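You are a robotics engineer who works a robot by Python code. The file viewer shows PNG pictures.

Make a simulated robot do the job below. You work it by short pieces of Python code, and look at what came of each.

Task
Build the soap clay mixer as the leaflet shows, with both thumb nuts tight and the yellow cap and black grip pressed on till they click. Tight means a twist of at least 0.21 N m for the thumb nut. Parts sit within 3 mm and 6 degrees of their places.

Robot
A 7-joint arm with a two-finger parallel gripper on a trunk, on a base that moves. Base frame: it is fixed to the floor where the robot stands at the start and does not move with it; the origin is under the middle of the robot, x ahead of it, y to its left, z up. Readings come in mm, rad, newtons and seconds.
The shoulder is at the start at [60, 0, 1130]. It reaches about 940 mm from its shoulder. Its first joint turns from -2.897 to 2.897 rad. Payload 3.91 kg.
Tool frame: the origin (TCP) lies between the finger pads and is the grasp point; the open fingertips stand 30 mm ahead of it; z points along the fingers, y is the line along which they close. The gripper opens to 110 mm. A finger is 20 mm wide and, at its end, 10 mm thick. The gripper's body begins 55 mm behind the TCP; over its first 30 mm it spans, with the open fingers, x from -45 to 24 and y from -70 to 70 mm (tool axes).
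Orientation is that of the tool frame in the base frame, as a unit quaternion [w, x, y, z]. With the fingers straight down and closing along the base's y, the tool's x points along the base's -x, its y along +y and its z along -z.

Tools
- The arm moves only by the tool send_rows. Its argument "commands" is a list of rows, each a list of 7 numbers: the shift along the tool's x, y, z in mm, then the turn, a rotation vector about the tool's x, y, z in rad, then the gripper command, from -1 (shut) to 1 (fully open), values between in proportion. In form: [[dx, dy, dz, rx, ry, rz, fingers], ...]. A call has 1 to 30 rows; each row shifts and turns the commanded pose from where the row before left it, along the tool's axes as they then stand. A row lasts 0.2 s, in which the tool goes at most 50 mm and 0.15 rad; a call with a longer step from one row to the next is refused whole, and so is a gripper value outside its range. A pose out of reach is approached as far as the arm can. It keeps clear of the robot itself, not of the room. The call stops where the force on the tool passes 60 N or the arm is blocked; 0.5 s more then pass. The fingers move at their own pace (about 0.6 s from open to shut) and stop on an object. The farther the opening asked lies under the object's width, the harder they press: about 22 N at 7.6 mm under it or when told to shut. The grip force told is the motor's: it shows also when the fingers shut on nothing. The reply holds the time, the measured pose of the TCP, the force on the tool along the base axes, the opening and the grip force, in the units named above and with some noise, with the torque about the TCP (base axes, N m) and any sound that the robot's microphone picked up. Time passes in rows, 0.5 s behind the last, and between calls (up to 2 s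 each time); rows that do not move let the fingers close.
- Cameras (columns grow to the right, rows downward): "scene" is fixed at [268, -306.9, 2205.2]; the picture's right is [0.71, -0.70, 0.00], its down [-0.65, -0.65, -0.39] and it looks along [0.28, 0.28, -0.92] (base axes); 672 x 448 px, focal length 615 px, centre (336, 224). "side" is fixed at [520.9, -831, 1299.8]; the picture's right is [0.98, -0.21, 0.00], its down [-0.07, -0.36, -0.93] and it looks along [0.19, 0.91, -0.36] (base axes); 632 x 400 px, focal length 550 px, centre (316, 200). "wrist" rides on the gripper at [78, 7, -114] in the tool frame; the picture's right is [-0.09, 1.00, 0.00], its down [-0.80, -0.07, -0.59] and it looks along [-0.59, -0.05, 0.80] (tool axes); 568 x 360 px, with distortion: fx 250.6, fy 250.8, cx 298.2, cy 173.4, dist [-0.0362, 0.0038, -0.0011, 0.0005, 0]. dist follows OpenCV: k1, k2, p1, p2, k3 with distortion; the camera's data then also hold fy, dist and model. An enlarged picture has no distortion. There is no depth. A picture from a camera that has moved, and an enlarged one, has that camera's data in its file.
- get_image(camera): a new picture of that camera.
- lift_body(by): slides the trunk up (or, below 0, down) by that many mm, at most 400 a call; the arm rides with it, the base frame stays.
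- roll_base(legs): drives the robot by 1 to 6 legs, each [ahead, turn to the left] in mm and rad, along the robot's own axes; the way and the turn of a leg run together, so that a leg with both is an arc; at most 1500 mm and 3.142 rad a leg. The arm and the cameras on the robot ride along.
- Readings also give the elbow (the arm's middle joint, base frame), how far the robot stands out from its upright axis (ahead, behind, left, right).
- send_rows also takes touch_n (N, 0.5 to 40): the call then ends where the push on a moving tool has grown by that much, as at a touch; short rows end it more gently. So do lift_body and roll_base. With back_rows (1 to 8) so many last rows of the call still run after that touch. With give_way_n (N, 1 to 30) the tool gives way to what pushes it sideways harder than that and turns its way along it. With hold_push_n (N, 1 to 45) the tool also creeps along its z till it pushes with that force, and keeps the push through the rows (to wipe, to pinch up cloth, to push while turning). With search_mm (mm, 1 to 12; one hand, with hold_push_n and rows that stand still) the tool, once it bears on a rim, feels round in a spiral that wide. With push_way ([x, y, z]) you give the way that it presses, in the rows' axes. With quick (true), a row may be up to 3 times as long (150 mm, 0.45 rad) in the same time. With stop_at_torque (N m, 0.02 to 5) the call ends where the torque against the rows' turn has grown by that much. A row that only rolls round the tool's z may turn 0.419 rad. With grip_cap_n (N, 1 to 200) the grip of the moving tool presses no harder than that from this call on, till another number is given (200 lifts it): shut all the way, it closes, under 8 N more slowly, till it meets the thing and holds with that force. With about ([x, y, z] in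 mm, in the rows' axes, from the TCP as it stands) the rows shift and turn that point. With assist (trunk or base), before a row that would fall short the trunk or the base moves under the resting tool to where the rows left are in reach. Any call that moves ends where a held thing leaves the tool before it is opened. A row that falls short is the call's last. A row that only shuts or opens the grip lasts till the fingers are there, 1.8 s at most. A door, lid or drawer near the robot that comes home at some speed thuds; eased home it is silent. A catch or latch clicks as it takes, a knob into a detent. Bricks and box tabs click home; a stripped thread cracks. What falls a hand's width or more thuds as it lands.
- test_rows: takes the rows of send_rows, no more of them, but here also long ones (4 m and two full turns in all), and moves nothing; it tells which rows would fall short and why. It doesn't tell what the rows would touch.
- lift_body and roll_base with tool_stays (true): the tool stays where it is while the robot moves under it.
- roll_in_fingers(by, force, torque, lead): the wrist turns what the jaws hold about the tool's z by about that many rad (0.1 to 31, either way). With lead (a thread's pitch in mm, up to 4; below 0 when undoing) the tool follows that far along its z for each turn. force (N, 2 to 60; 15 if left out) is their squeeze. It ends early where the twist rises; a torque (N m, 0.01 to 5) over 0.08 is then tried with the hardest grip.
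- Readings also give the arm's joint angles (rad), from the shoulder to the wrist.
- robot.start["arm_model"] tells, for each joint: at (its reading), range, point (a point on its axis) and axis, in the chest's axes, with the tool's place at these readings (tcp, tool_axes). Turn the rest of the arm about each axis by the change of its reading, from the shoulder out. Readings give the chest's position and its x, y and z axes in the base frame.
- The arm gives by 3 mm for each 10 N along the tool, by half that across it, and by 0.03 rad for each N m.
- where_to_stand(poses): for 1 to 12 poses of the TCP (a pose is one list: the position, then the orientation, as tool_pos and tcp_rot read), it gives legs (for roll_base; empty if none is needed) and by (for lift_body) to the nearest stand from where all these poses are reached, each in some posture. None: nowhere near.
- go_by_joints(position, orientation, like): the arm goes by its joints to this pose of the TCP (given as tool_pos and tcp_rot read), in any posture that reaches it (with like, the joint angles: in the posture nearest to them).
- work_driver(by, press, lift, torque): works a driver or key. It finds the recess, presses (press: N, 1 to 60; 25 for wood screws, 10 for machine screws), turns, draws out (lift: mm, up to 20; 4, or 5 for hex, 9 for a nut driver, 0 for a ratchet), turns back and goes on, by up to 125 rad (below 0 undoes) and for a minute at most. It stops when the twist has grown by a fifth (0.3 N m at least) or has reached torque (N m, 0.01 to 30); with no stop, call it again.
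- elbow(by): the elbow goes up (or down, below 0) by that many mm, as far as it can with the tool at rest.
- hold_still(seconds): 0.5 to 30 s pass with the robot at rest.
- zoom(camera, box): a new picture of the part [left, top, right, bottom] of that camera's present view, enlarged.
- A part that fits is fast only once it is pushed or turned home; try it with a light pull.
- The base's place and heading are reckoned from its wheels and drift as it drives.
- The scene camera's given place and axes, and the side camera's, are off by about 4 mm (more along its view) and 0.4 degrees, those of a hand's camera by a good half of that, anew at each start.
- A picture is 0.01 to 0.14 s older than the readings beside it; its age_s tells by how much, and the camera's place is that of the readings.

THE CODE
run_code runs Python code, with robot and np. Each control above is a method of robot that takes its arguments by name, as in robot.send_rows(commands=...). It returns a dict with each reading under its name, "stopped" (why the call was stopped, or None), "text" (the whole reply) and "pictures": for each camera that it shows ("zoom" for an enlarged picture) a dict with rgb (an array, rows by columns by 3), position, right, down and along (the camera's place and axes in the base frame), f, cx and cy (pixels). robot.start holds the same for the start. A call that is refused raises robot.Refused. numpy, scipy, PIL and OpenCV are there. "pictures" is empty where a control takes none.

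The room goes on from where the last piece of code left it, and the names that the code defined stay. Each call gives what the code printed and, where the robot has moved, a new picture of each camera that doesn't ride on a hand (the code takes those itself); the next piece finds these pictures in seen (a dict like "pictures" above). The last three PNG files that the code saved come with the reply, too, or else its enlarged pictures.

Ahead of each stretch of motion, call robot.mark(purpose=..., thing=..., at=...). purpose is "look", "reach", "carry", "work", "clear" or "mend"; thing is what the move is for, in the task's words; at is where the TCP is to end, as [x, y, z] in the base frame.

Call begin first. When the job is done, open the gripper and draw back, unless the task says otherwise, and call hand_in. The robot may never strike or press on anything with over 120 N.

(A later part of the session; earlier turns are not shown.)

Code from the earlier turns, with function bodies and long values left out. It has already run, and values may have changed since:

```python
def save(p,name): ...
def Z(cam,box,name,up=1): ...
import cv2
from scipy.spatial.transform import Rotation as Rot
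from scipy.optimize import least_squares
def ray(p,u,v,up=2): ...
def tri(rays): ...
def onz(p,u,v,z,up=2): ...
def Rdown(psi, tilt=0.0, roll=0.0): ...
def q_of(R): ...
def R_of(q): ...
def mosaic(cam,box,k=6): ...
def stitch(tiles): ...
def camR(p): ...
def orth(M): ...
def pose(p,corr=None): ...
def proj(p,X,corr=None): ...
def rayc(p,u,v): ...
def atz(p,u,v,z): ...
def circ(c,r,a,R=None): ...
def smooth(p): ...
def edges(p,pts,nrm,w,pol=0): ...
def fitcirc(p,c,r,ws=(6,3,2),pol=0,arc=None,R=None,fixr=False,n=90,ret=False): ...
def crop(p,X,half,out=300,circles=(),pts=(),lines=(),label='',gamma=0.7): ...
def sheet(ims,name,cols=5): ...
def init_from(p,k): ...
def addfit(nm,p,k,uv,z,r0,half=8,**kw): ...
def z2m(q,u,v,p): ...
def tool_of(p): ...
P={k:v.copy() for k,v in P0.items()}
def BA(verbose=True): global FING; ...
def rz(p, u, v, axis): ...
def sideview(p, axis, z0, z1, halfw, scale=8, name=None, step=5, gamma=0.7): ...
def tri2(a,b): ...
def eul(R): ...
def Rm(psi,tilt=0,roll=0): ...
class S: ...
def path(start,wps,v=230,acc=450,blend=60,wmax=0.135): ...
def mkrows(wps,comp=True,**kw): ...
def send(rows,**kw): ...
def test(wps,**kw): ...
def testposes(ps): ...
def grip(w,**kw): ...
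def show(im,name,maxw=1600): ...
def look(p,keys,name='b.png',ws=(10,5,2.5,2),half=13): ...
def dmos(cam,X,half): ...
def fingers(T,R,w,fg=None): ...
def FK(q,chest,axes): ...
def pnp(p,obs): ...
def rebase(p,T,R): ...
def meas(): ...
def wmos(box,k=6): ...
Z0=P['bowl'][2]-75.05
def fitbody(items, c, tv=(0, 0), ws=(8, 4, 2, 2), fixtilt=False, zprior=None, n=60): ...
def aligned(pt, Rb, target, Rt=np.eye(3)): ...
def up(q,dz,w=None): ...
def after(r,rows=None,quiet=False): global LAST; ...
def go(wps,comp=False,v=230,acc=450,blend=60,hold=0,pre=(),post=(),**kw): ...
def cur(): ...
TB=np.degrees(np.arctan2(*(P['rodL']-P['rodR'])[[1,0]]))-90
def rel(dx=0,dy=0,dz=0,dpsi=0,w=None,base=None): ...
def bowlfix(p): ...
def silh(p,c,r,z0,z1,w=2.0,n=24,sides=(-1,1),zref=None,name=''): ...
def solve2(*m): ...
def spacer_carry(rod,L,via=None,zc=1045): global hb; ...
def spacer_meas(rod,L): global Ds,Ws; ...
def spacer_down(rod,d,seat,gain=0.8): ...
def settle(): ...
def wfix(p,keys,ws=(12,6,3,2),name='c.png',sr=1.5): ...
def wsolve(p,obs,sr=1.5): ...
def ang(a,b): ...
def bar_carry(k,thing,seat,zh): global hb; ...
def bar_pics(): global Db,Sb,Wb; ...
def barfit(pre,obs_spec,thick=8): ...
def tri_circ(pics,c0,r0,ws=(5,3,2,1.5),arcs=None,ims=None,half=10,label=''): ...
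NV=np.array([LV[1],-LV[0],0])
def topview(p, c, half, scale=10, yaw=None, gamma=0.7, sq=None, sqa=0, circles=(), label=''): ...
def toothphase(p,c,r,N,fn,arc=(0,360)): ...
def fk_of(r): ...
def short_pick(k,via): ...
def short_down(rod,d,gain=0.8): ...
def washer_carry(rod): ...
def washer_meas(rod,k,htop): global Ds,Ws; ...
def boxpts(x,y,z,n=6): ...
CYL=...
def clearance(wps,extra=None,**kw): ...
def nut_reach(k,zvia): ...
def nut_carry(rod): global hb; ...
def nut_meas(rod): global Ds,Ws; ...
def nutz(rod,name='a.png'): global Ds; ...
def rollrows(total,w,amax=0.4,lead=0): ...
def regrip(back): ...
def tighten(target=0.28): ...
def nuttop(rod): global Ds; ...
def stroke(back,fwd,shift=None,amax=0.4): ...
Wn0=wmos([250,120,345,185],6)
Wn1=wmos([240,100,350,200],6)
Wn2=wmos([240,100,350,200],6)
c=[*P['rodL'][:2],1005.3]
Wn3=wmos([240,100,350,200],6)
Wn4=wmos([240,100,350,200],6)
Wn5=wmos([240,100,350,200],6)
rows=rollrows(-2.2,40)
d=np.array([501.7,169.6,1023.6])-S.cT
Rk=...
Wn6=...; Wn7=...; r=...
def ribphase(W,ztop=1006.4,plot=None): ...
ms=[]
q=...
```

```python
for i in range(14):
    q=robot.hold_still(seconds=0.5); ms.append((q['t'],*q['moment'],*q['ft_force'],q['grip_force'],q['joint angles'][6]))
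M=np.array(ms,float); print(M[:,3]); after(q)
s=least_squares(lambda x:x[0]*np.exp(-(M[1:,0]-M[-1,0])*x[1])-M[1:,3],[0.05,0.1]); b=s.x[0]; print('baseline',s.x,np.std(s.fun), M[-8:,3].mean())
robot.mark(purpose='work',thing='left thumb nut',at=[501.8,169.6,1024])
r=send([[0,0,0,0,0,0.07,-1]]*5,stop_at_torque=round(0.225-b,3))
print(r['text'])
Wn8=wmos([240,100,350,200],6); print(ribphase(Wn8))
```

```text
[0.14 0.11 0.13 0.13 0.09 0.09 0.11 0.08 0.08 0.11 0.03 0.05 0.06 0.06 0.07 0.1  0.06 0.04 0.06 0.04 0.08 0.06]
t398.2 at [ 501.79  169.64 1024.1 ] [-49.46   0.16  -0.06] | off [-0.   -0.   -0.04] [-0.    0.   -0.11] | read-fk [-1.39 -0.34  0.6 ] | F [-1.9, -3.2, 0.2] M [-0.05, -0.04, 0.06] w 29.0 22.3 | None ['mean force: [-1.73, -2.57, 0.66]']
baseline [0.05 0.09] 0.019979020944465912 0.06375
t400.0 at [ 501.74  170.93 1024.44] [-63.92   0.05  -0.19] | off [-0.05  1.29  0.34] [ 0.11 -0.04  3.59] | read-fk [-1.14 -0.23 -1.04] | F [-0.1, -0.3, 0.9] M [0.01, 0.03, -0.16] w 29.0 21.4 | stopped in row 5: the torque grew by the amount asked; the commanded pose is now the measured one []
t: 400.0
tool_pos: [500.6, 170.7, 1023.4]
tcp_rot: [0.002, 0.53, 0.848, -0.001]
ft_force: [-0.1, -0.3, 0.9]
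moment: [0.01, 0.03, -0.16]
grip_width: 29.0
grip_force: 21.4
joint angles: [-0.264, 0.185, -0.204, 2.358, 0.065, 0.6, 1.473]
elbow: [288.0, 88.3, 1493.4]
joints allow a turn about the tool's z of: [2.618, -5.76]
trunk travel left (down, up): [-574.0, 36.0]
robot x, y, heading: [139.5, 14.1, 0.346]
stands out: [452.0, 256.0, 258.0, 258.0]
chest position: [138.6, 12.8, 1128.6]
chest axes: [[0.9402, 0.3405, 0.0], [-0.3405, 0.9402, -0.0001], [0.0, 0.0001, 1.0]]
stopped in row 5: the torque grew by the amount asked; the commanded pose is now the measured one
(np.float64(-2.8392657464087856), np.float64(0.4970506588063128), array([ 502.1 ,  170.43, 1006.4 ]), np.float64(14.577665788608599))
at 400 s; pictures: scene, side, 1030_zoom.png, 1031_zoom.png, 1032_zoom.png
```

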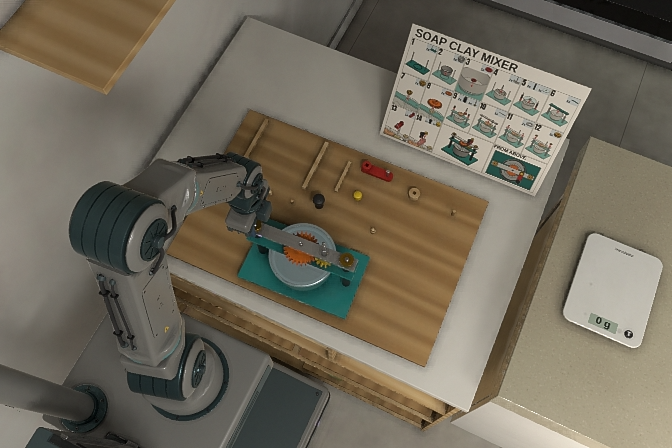

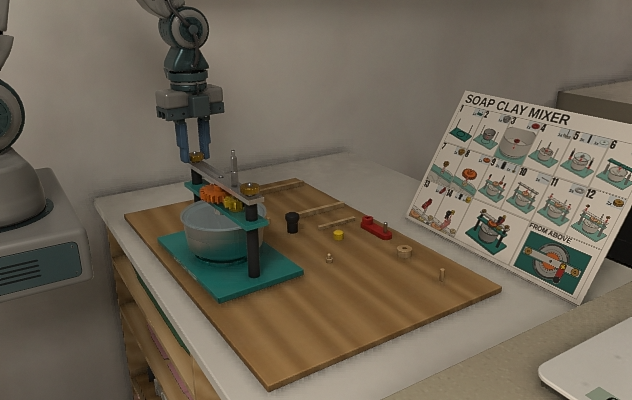

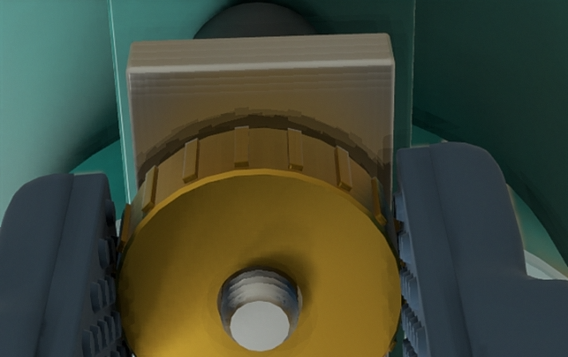

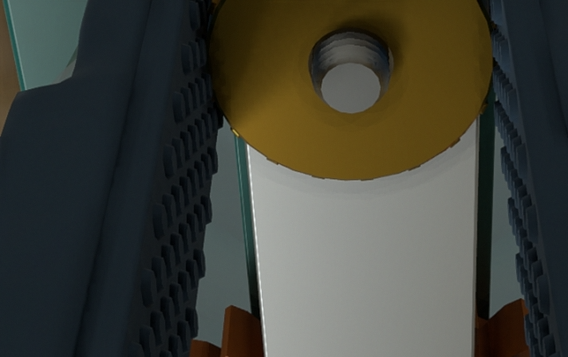

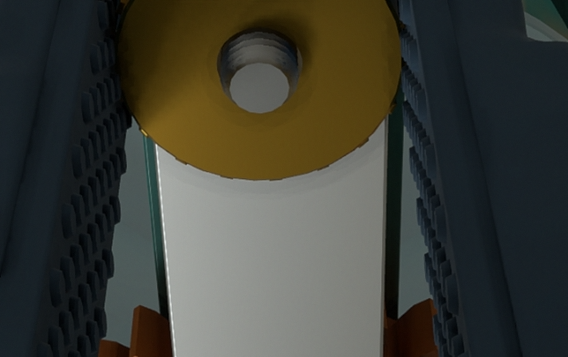

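```python
robot.mark(purpose='work',thing='left thumb nut',at=[501.8,169.8,1024])
S.cT=np.array([501.7,170.2,1024.3])+ (S.cT-np.array([501.7,170.2,1024.3]))
r=send([[0,0,0,0,0,0.4,-1]]*2+[[0,0,0,0,0,0.2,-1]])
Wn9=wmos([240,100,350,200],6); print(ribphase(Wn9))
sheet([topview(W,c,19,13,label=n) for W,n in((Wn7,'7'),(Wn8,'8'),(Wn9,'9'))],'nutL.png',3)
```

```text
t400.9 at [ 501.67  169.91 1024.11] [-120.61    0.06   -0.01] | off [-0.07 -1.03 -0.33] [-0.09  0.21  0.61] | read-fk [-0.47 -0.31 -0.71] | F [1.5, 0.5, 0.3] M [-0.01, -0.02, 0.19] w 29.3 22.0 | None []
(np.float64(-4.273233974340857), np.float64(0.48633600708260694), array([ 501.55,  169.71, 1006.4 ]), np.float64(14.529139509502581))
at 401 s; pictures: scene, side, nutL.png
```

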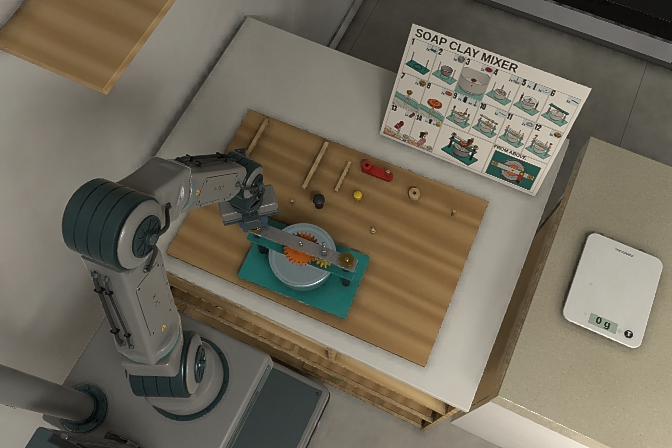

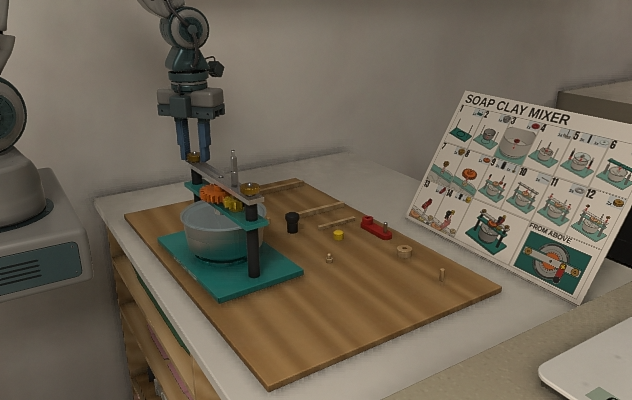

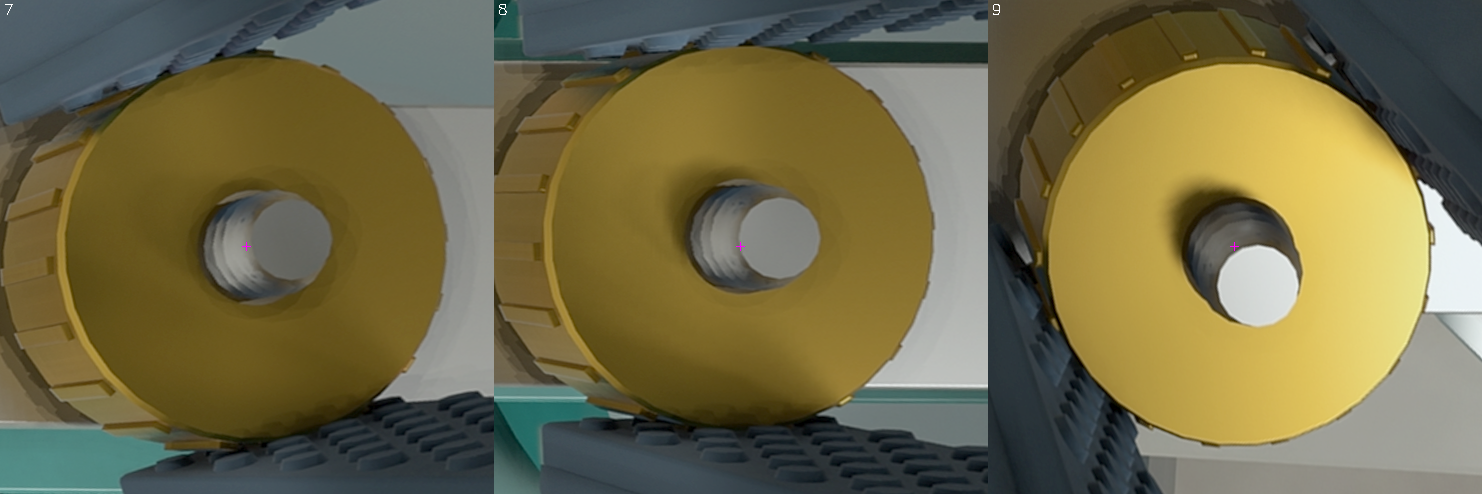

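```python
print(CYL)
def zz(cam,box): return robot.zoom(camera=cam,box=box)['pictures']['zoom']['rgb']
a=zz('scene',[380,110,450,157]); b=zz('scene',[430,125,545,200]); c_=zz('side',[405,190,490,245]); d=zz('side',[505,235,605,300])
e=dmos('scene',P['crankH']+[10,-25,-5],60)['rgb']; f=dmos('side',P['crankH']+[10,-25,-5],60)['rgb']
ims=[cv2.resize(x,(632,420)) for x in (a,b,c_,d,e,f)]
sheet(ims[:4],'leaf.png',2); sheet(ims[4:],'crank.png',2)
```

```text
[(array([ 501.56,  169.64, 1010.87]), 10, 991), (array([ 584.38,  -23.4 , 1010.9 ]), 10, 991), (array([ 501.56,  169.64, 1010.87]), 4, 1011), (array([ 584.38,  -23.4 , 1010.9 ]), 4, 1011), (array([ 564.13,   23.33, 1051.83]), 6, 1052), (array([ 542.97,   73.12, 1010.88]), 39, 979), (array([ 542.97,   73.12, 1010.88]), 75, 925), (array([ 586.34,  -27.97, 1010.88]), 20, 991), (array([ 578.45,   -9.59, 1010.88]), 20, 991), (array([ 570.57,    8.79, 1010.88]), 20, 991), (array([ 562.68,   27.17, 1010.88]), 20, 991), (array([ 554.79,   45.55, 1010.88]), 20, 991), (array([ 546.91,   63.93, 1010.88]), 20, 991), (array([ 539.02,   82.31, 1010.88]), 20, 991), (array([ 531.14,  100.69, 1010.88]), 20, 991), (array([ 523.25,  119.07, 1010.88]), 20, 991), (array([ 515.37,  137.45, 1010.88]), 20, 991), (array([ 507.48,  155.83, 1010.88]), 20, 991), (array([ 499.59,  174.21, 1010.88]), 20, 991)]
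at 401 s; pictures: leaf.png, crank.png
```

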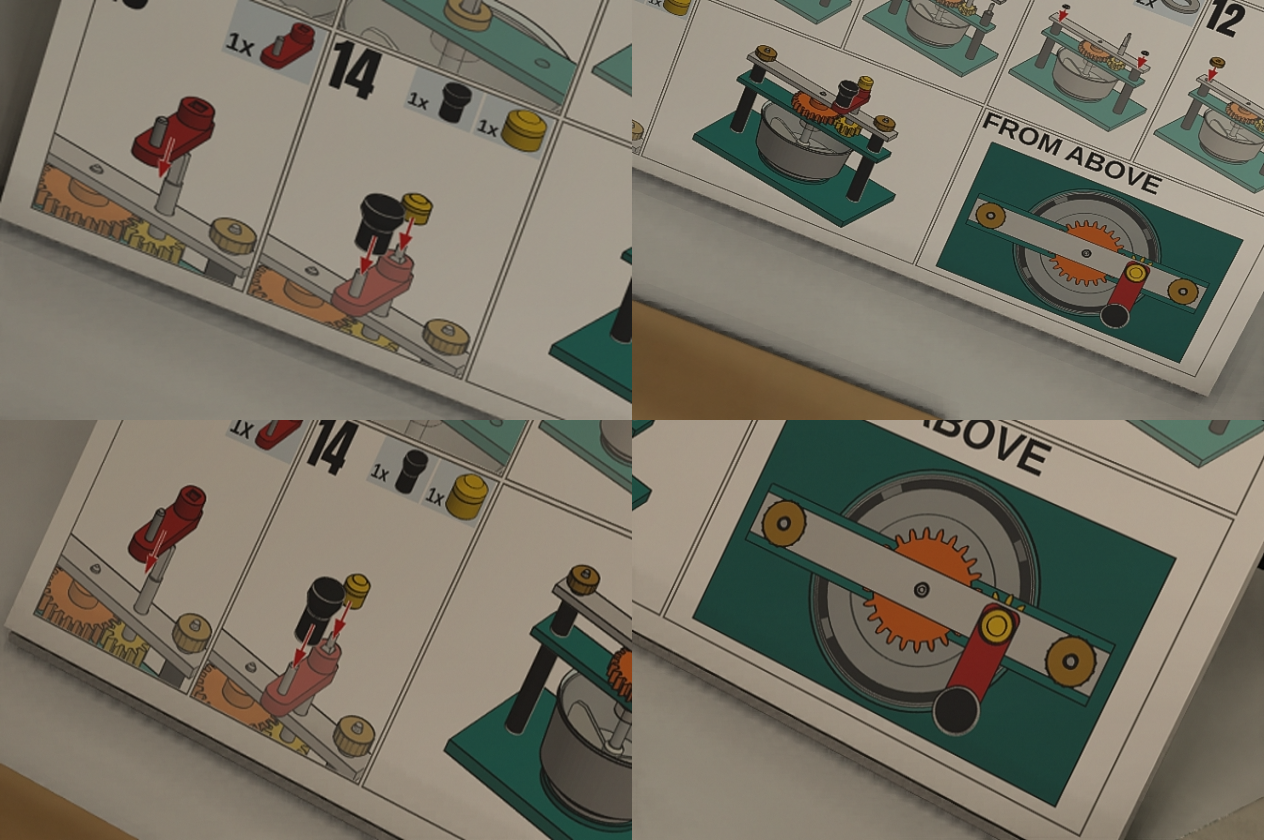

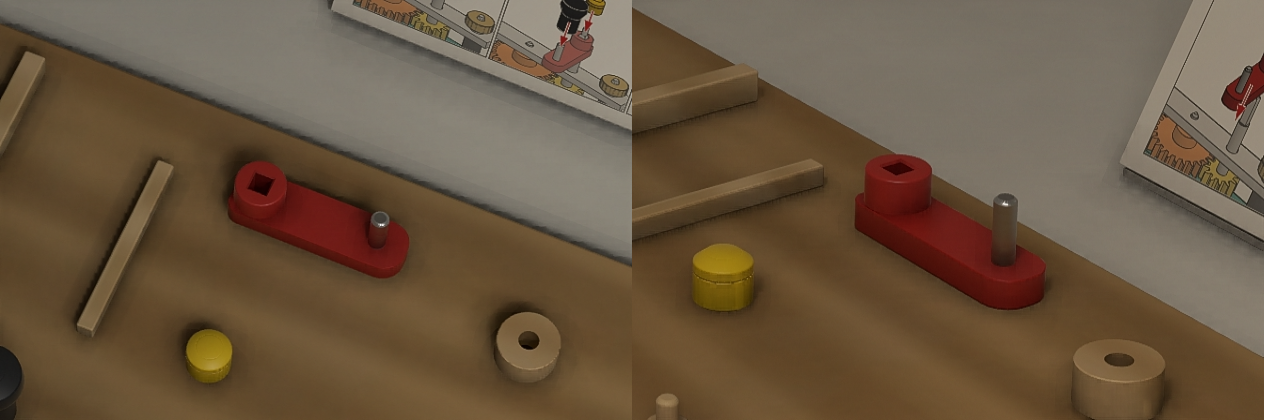

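```python
CYL+= [(P['rodL'],15.5,1007),(P['rodR'],15.5,1007),(P['grip'],15,874),(P['cap'],10,851)]
la=np.array([-np.sin(np.radians(21.3)),np.cos(np.radians(21.3)),0])
G=P['crankH']-3.35*la
g=[G[0],G[1],865.8,-68.7,0,0,42]
wp=[rel(dz=45,w=42),[620,165,1075,-100,0,0,42],up(g,110,42),g]
clearance(wp[:],blend=70)
rows,Q=mkrows(wp,False,blend=70); print(len(rows)); print(Q.round(0))
print(robot.test_rows(commands=rows)['text'])
T_=P['ptop']-3*NV
wp2=[g,up(g,120,42),[T_[0],T_[1],1100,-156.8,0,0,42],[T_[0],T_[1],1048,-156.8,0,0,42]]
rows2,Q2=mkrows([rel(dz=45,w=42)]+wp2,False,v=400,acc=2000,blend=10); print(len(rows2))
def longrows(wps):
    T,R=S.cT,S.cR; out=[]
    for q in wps:
        Tn=np.array(q[:3]); Rn=Rm(*q[3:6]); out.append([float(x) for x in list(R.T@(Tn-T))+list(Rot.from_matrix(R.T@Rn).as_rotvec())+[q[6]/55-1]]); T,R=Tn,Rn
    return out
print(robot.test_rows(commands=longrows(wp+wp2[1:]))['text'])
```

```text
{'cam': (132.2, [502.0, 171.0, 1026.0]), 'body': (69.8, [836.0, 149.0, 866.0]), 'fing': (0.0, [502.0, 171.0, 1026.0])}
14
[[ 502.  171. 1032. -121.   -0.   -0.    7.]
 [ 509.  171. 1054. -120.   -0.   -0.   27.]
 [ 542.  169. 1070. -114.   -0.   -0.   41.]
 [ 582.  167. 1072. -107.   -0.   -0.   42.]
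 [ 625.  164. 1066. -100.   -0.   -0.   42.]
 [ 665.  162. 1054.  -93.   -0.   -0.   42.]
 [ 704.  159. 1036.  -88.    0.    0.   42.]
 [ 743.  156. 1018.  -82.    0.    0.   42.]
 [ 782.  153. 1000.  -77.    0.    0.   42.]
 [ 815.  151.  973.  -72.    0.    0.   42.]
 [ 833.  149.  935.  -69.    0.    0.   42.]
 [ 836.  149.  897.  -69.    0.    0.   42.]
 [ 836.  149.  874.  -69.    0.    0.   42.]
 [ 836.  149.  866.  -69.    0.    0.   42.]]
every row is in reach
22
every row is in reach
at 401 s; pictures: scene, side
```

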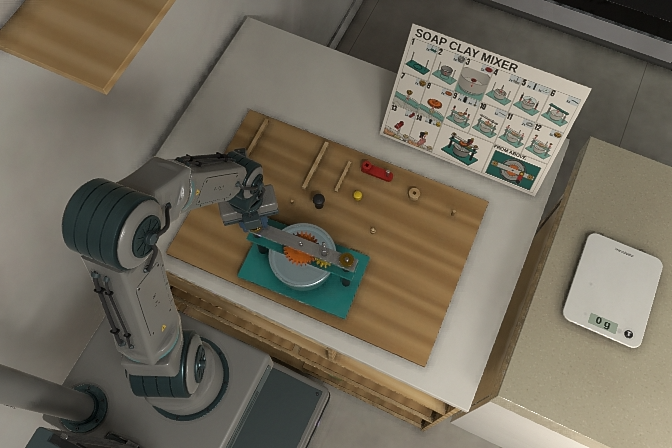

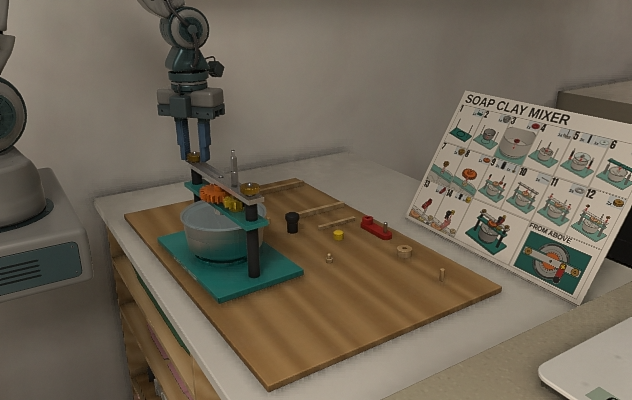

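```python
def ray0(p,u):
    d=np.array(p['along'])+np.array(p['right'])*(u[0]-p['cx'])/p['f']+np.array(p['down'])*(u[1]-p['cy'])/p['f']; return np.array(p['position'],float),d/np.linalg.norm(d)
def tri0(u1,u2):
    A=np.zeros((3,3)); b=np.zeros(3)
    for p,u in((seen['scene'],u1),(seen['side'],u2)):
        o,d=ray0(p,u); Mx=np.eye(3)-np.outer(d,d); A+=Mx; b+=Mx@o
    return np.linalg.solve(A,b)
bl,tl,br=tri0((379,135),(406,221)),tri0((413,24),(465,91)),tri0((535,196),(581,305))
nrm=np.cross(br-bl,tl-bl); nrm/=np.linalg.norm(nrm); print(bl,tl,br,nrm)
X=np.array(g[:3])+np.vstack([boxpts((-45,24),(-72,72),(-100,-55),5),boxpts((-10,10),(-36,36),(-50,30),3),boxpts((64,110),(-10,24),(-148,-103))])@Rm(*g[3:6]).T
dist=((X-bl)@nrm).min(); print('leaflet clearance',dist)
if dist>25:
    robot.mark(purpose='clear',thing='left thumb nut',at=[501.7,170,1065])
    grip(42)
    robot.mark(purpose='reach',thing='red crank',at=[round(x,1) for x in g[:3]])
    wp=[rel(dz=48,w=42),[620,165,1075,-100,0,0,42],up(g,110,42),g]
    r=go(wp,blend=[24,70,70],hold=2)
    Wc0=wmos([240,100,350,230],5)
    show(crop(Wc0,P['crankH'],32,900,circles=[(P['crankH'],11.2),(P['crankP'],4)],lines=fingers(S.T,S.R,42)),'a.png')
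```

```text
[943.87 215.53 816.3 ] [1078.75  261.95 1089.  ] [1086.57 -182.64  827.86] [-0.84 -0.29  0.46]
leaflet clearance 86.30653206364761
t401.5 at [ 502.37  170.18 1024.65] [-121.12   -0.03   -0.1 ] | off [ 0.63 -0.75  0.21] [-0.06  0.08  0.1 ] | read-fk [-1.37 -0.48 -1.45] | F [0.2, 0.3, 0.0] M [-0.02, 0.02, 0.02] w 41.9 0.1 | None ['mean force: [0.91, 0.34, 0.27]']
t404.8 at [835.49 148.05 864.59] [-68.68  -0.17   0.24] | off [-0.48 -1.08 -1.21] [0.07 0.28 0.02] | read-fk [-0.09  0.45  0.31] | F [0.2, -0.1, 1.4] M [-0.01, 0.05, -0.01] w 41.9 0.1 | None ['mean force: [0.46, 0.02, 0.26]']
at 405 s; pictures: scene, side, a.png
```

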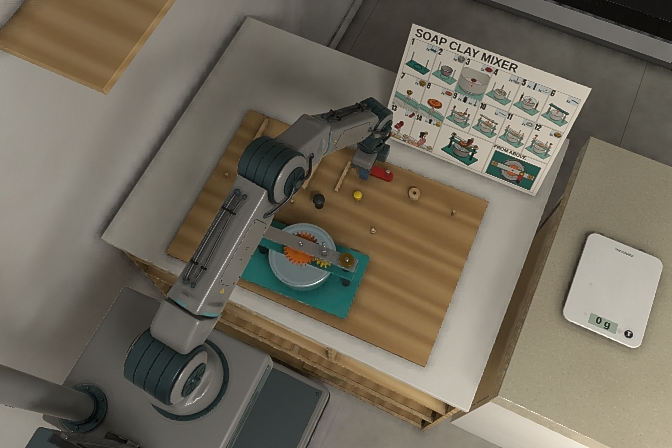

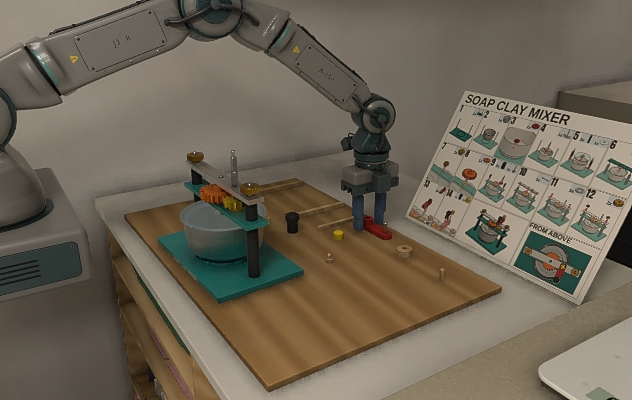

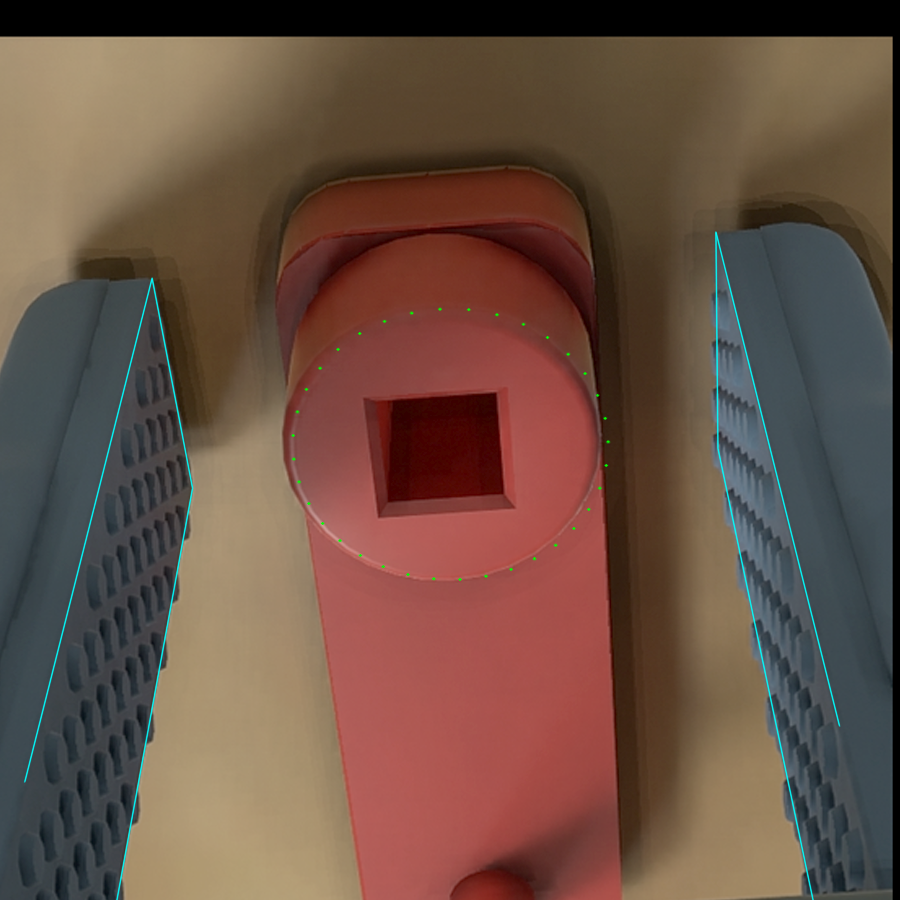

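```python
robot.mark(purpose='reach',thing='red crank',at=[835.5,148.1,864.6])
r=send([[0,0,0,0,0,0,-1]]*2)
Wc1=wmos([240,100,350,230],5)
cc,rr,e=fitcirc(Wc1,P['crankH']-0.6*NV,11.2,ws=(10,6,3)); print(cc,rr,e,'in tool',S.R.T@(cc-S.T))
sheet([topview(Wc1,cc,16,22,yaw=eul(S.R)[0]+180,sq=4.85,circles=[11.2]),topview(Wc1,[cc[0],cc[1],842.8]-12*la,32,11,yaw=eul(S.R)[0]+180,sq=12)],'a.png',2)
```

```text
t405.6 at [836.03 149.64 865.17] [-68.55  -0.15   0.13] | off [ 0.17  0.78 -0.33] [0.08 0.11 0.15] | read-fk [-0.53 -1.04 -0.17] | F [-0.6, -0.6, -0.1] M [0.0, -0.03, 0.01] w 23.2 21.6 | None ['mean force: [-0.22, -0.13, 0.07]']
[834.28 153.48 854.57] 11.557253553149291 0.34167329656069834 in tool [ 4.19 -0.2  10.6 ]
at 406 s; pictures: scene, side, a.png
```

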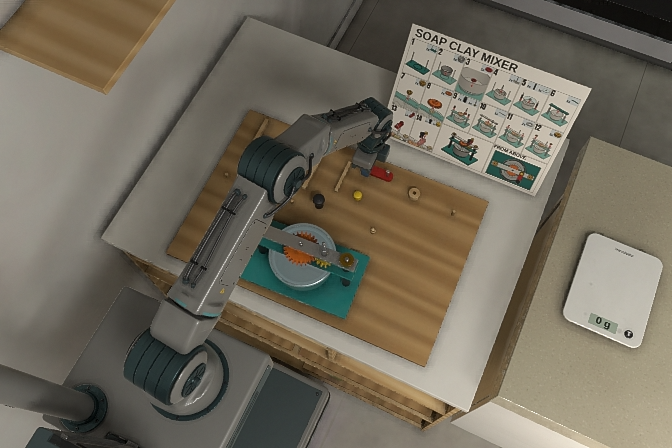

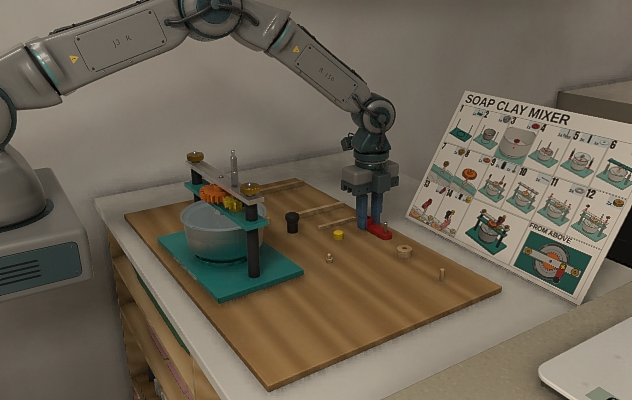

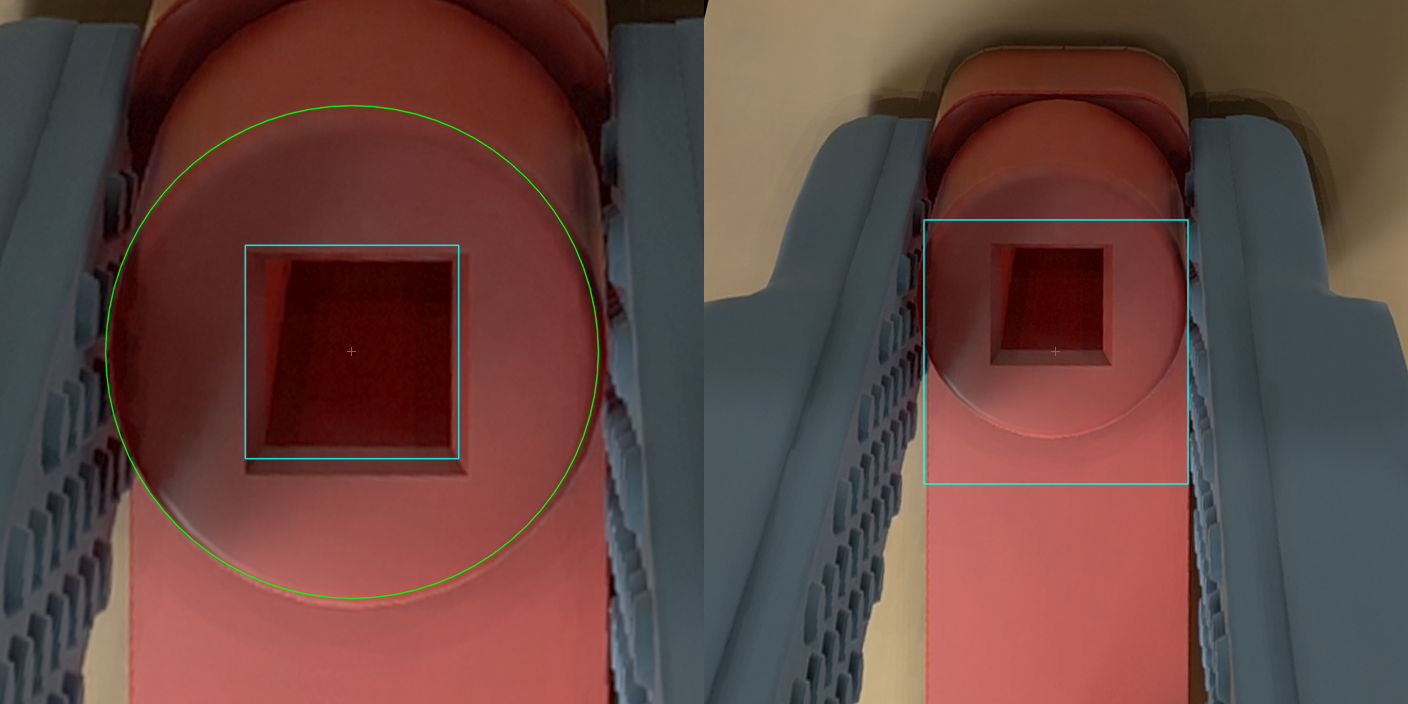

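```python
HOLE=np.array([3.62,0.05,10.6])
Ds=dmos('side',P['ptop']-[0,0,22],42); Ss=dmos('scene',P['ptop']-[0,0,22],42)
def sqlines(c,yaw,z0,z1,h=4):
    a=np.radians(yaw+45+90*np.arange(4)); return [[[c[0]+h*2**.5*np.cos(t),c[1]+h*2**.5*np.sin(t),z] for z in(z0,z1)] for t in a]
pt=P['ptop']
ims=[crop(p,pt-[0,0,18],26,750,circles=[(pt-[0,0,2],3),(pt-[0,0,10],3)],lines=sqlines(pt,TB,1017,1022)) for p in(Ds,Ss)]
sheet(ims,'a.png',2)
print(silh(Ds,pt,3,1043,1049)); print(silh(Ds,pt,6,995,1012))
```

```text
 side off 0.03 slope/100 -0.17 r 2.94 inl 1.00 dir [ 1.   -0.05]
(np.float64(0.032163443602341905), np.float64(-0.16592072900782234), array([ 1.  , -0.05]))
 side off 0.11 slope/100 -0.24 r 5.89 inl 0.94 dir [ 1.   -0.05]
(np.float64(0.10786992084208188), np.float64(-0.2415598454679865), array([ 1.  , -0.05]))
at 406 s; pictures: a.png
```

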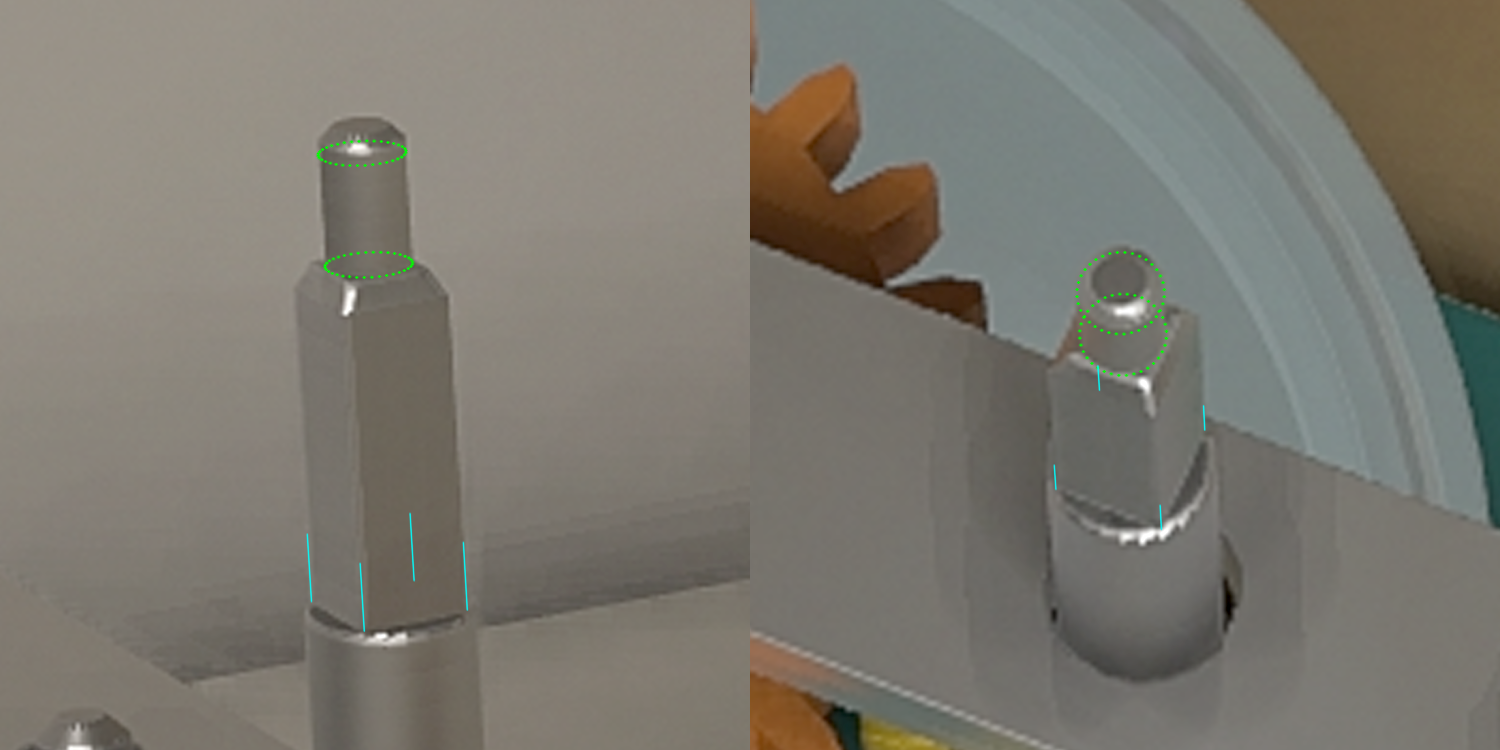

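```python
PS=TB-180
T_=P['ptop']-Rm(PS,0,0)@[HOLE[0],HOLE[1],0]
h=[T_[0],T_[1],1089.5,PS,0,0,0]
wp=[rel(dz=70),[720,95,1105,-118,0,0,0],up(h,30),h]
clearance(wp,extra=boxpts((-66,16),(-12,12),(0,32.5),9),blend=[45,70,25])
rows,Q=mkrows(wp,False,blend=[45,70,25]); print(Q.round(0)); t=robot.test_rows(commands=rows)['text']; print(t)
if 'every row' in t:
    robot.mark(purpose='carry',thing='red crank',at=[round(T_[0],1),round(T_[1],1),1049.5])
    r=go(wp,blend=[45,70,25],hold=2); print(r['joint angles'])
    Wc2=wmos([200,60,400,230],4); Ds=dmos('side',P['ptop']+[-10,0,5],50)
    hub=S.T+S.R@HOLE
    sheet([crop(Wc2,P['ptop']-[0,0,10],40,750,circles=[(hub,11.2),(P['ptop']-[0,0,35],6),(P['ptop']-[0,0,61],6)],lines=sqlines(P['ptop'],TB,1017,1030)),crop(Ds,P['ptop']+[-10,0,5],45,750,circles=[(hub,11.2),(P['ptop']-[0,0,2],3)],lines=fingers(S.T,S.R,23.2))],'a.png',2)
```

```text
{'cam': (148.7, [836.0, 149.0, 868.0]), 'body': (71.6, [836.0, 149.0, 868.0]), 'fing': (7.5, [561.0, 22.0, 1090.0]), 'held': (5.0, [561.0, 22.0, 1090.0])}
[[ 836.  149.  874.  -69.   -0.    0.    0.]
 [ 836.  149.  900.  -69.   -0.    0.    0.]
 [ 829.  146.  940.  -72.   -0.    0.    0.]
 [ 811.  138.  972.  -79.   -0.    0.    0.]
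 [ 793.  129.  998.  -87.   -0.    0.    0.]
 [ 776.  121. 1024.  -94.   -0.    0.    0.]
 [ 758.  113. 1049. -102.   -0.    0.    0.]
 [ 740.  104. 1075. -109.   -0.    0.    0.]
 [ 718.   94. 1094. -117.   -0.    0.    0.]
 [ 692.   82. 1106. -124.   -0.    0.    0.]
 [ 662.   69. 1110. -132.    0.    0.    0.]
 [ 631.   54. 1113. -140.    0.    0.    0.]
 [ 600.   40. 1116. -147.    0.    0.    0.]
 [ 572.   27. 1117. -154.    0.    0.    0.]
 [ 561.   22. 1098. -157.    0.    0.    0.]
 [ 561.   22. 1090. -157.    0.    0.    0.]]
every row is in reach
t409.5 at [ 560.34   22.04 1090.19] [-156.42   -0.06   -0.1 ] | off [-0.44  0.09  0.69] [-0.07 -0.1   0.36] | read-fk [-1.34  0.46  0.31] | F [-0.2, 0.4, -0.3] M [0.02, 0.01, 0.03] w 23.2 22.0 | None ['mean force: [-0.06, -0.11, -0.55]']
[-0.258, 0.143, -0.682, 2.196, 0.12, 0.836, 2.578]
at 410 s; pictures: scene, side, a.png
```

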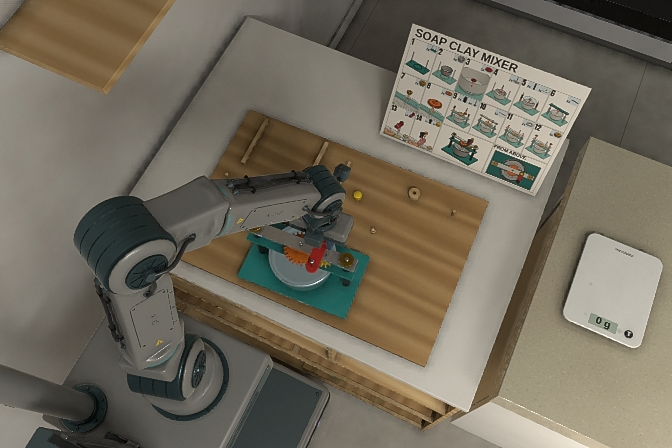

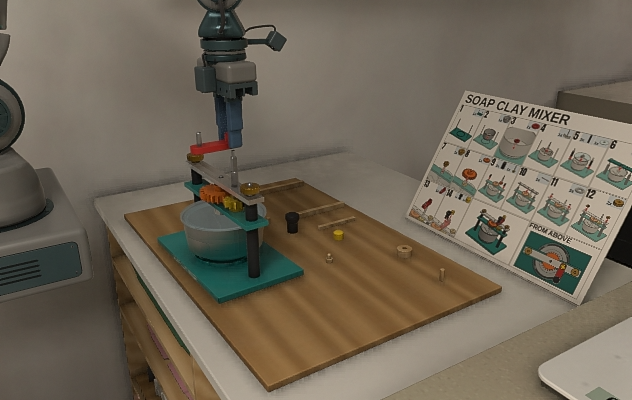

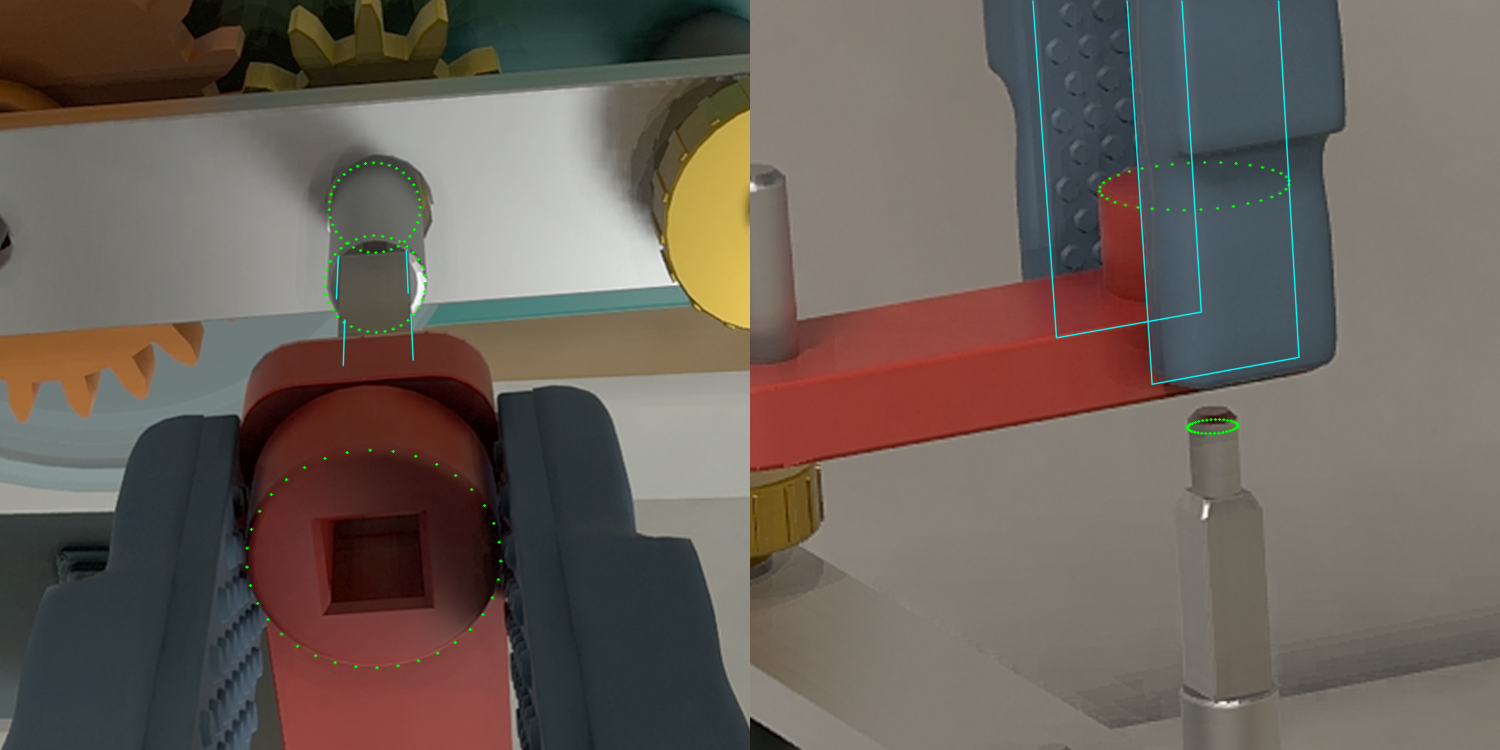

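```python
d=P['ptop'][:2]-hub[:2]; print(d)
q=rel(0.8*d[0],0.8*d[1],-8); q2=list(q); q2[2]=1047.3
robot.mark(purpose='carry',thing='red crank',at=[round(q[0],1),round(q[1],1),1049.5])
r=go([q,q2],v=25,acc=200,blend=2,touch_n=6)
Wc3=wmos([200,60,400,230],4); Ds=dmos('side',P['ptop']+[-20,-8,-15],60)
hub=S.T+S.R@HOLE
sheet([crop(Wc3,hub,30,750,circles=[(hub,11.2),(P['ptop']-[0,0,2],3)]),crop(Ds,P['ptop']+[-20,-8,-15],55,750,circles=[(hub,11.2),(P['ptop']-[0,0,35],6)])],'a.png',2)
```

```text
[ 0.43 -0.09]
t412.2 at [ 561.42   21.89 1049.28] [-156.43   -0.21   -0.12] | off [ 0.4  -0.01  0.  ] [-0.01 -0.22  0.27] | read-fk [-1.32 -1.19 -1.58] | F [0.5, 0.5, 0.4] M [0.02, 0.02, -0.02] w 23.2 22.3 | stopped in row 10: the force on the tool changed by as much as was asked; the commanded pose now lies on the row's line, as far along as the tool got []
at 412 s; pictures: scene, side, a.png
```

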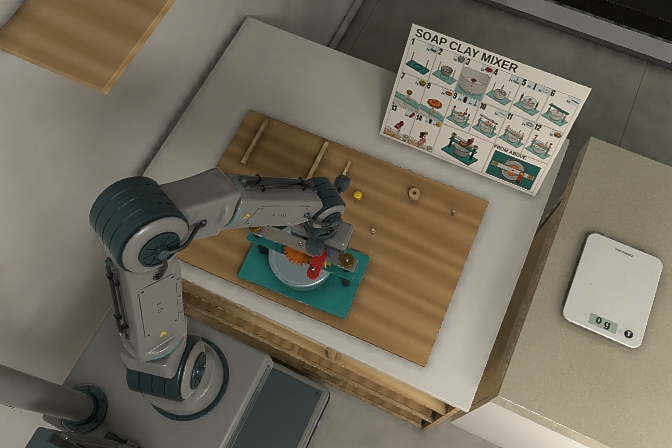

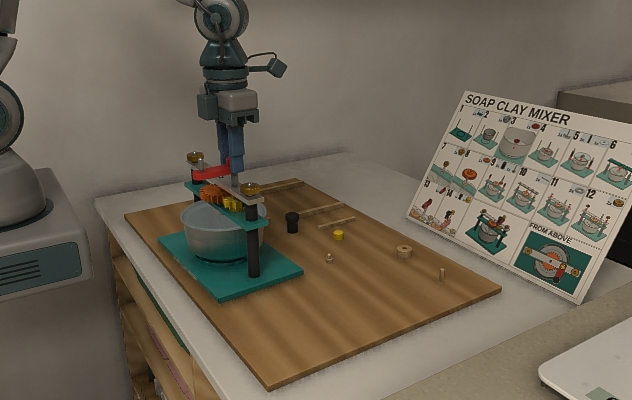

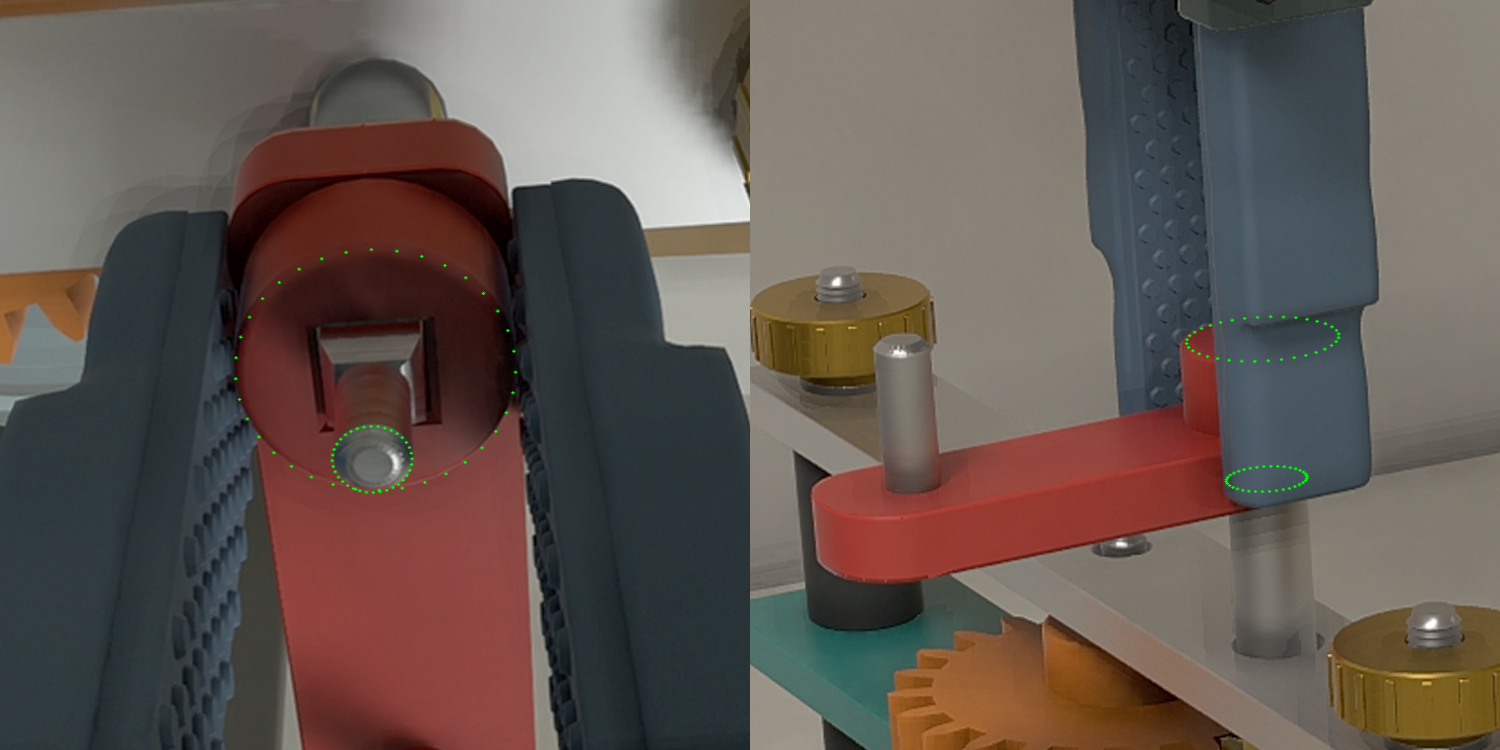

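```python
cp=P['ptop']-56*NV; cp[2]=1049.5; P['cpin']=cp.copy()
CYL+=[(P['ptop'],12,1039),(cp,4,1050)]+[(P['ptop']-k*NV,13,1027) for k in(14,28,42,56)]
CYL=[c_ for c_ in CYL if c_[0] is not P['cap']]
g=[P['cap'][0],P['cap'][1],866.8,-93,0,0,38]
X=np.array(g[:3])+boxpts((64,110),(-10,24),(-148,-103))@Rm(*g[3:6]).T; print(((X-bl)@nrm).min())
robot.mark(purpose='clear',thing='red crank',at=[561.4,21.9,1092])
grip(38)
wp=[rel(dz=48,w=38),[650,62,1085,-130,0,0,38],up(g,100,38),g]
clearance(wp,blend=[24,60,60])
robot.mark(purpose='reach',thing='yellow cap',at=[round(x,1) for x in g[:3]])
r=go(wp,blend=[24,60,60],hold=2)
Wk0=wmos([240,100,350,200],6); Ds=dmos('side',P['cap']-[0,0,5],35)
ck=P['cap'].copy(); 
sheet([crop(Wk0,P['cap']-[0,0,4],26,750,circles=[([*ck[:2],845],9.75),([*ck[:2],Z0],9.75)],lines=fingers(S.T,S.R,38)),crop(Ds,P['cap']-[0,0,5],30,750,circles=[([*ck[:2],845],9.75),([*ck[:2],Z0],9.75)])],'a.png',2)
```

```text
195.23401081732433
t412.8 at [ 561.19   22.58 1049.58] [-156.4    -0.25   -0.1 ] | off [0.08 0.68 0.3 ] [ 0.03 -0.2   0.25] | read-fk [-1.39 -1.38 -1.98] | F [-0.2, -0.2, -0.3] M [-0.02, 0.02, 0.01] w 38.2 0.0 | None ['mean force: [-0.01, 0.29, 0.43]']
{'cam': (114.0, [764.0, 114.0, 867.0]), 'body': (49.2, [764.0, 114.0, 867.0]), 'fing': (6.0, [561.0, 22.0, 1058.0])}
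t416.1 at [762.98 112.92 867.27] [-93.19   0.     0.01] | off [-0.7  -1.17  0.47] [-0.    0.01 -0.19] | read-fk [-1.48  1.68 -0.87] | F [-0.7, -0.2, 0.0] M [0.0, -0.02, -0.05] w 38.2 0.0 | None ['mean force: [-0.26, 0.26, 0.23]']
at 416 s; pictures: scene, side, a.png
```

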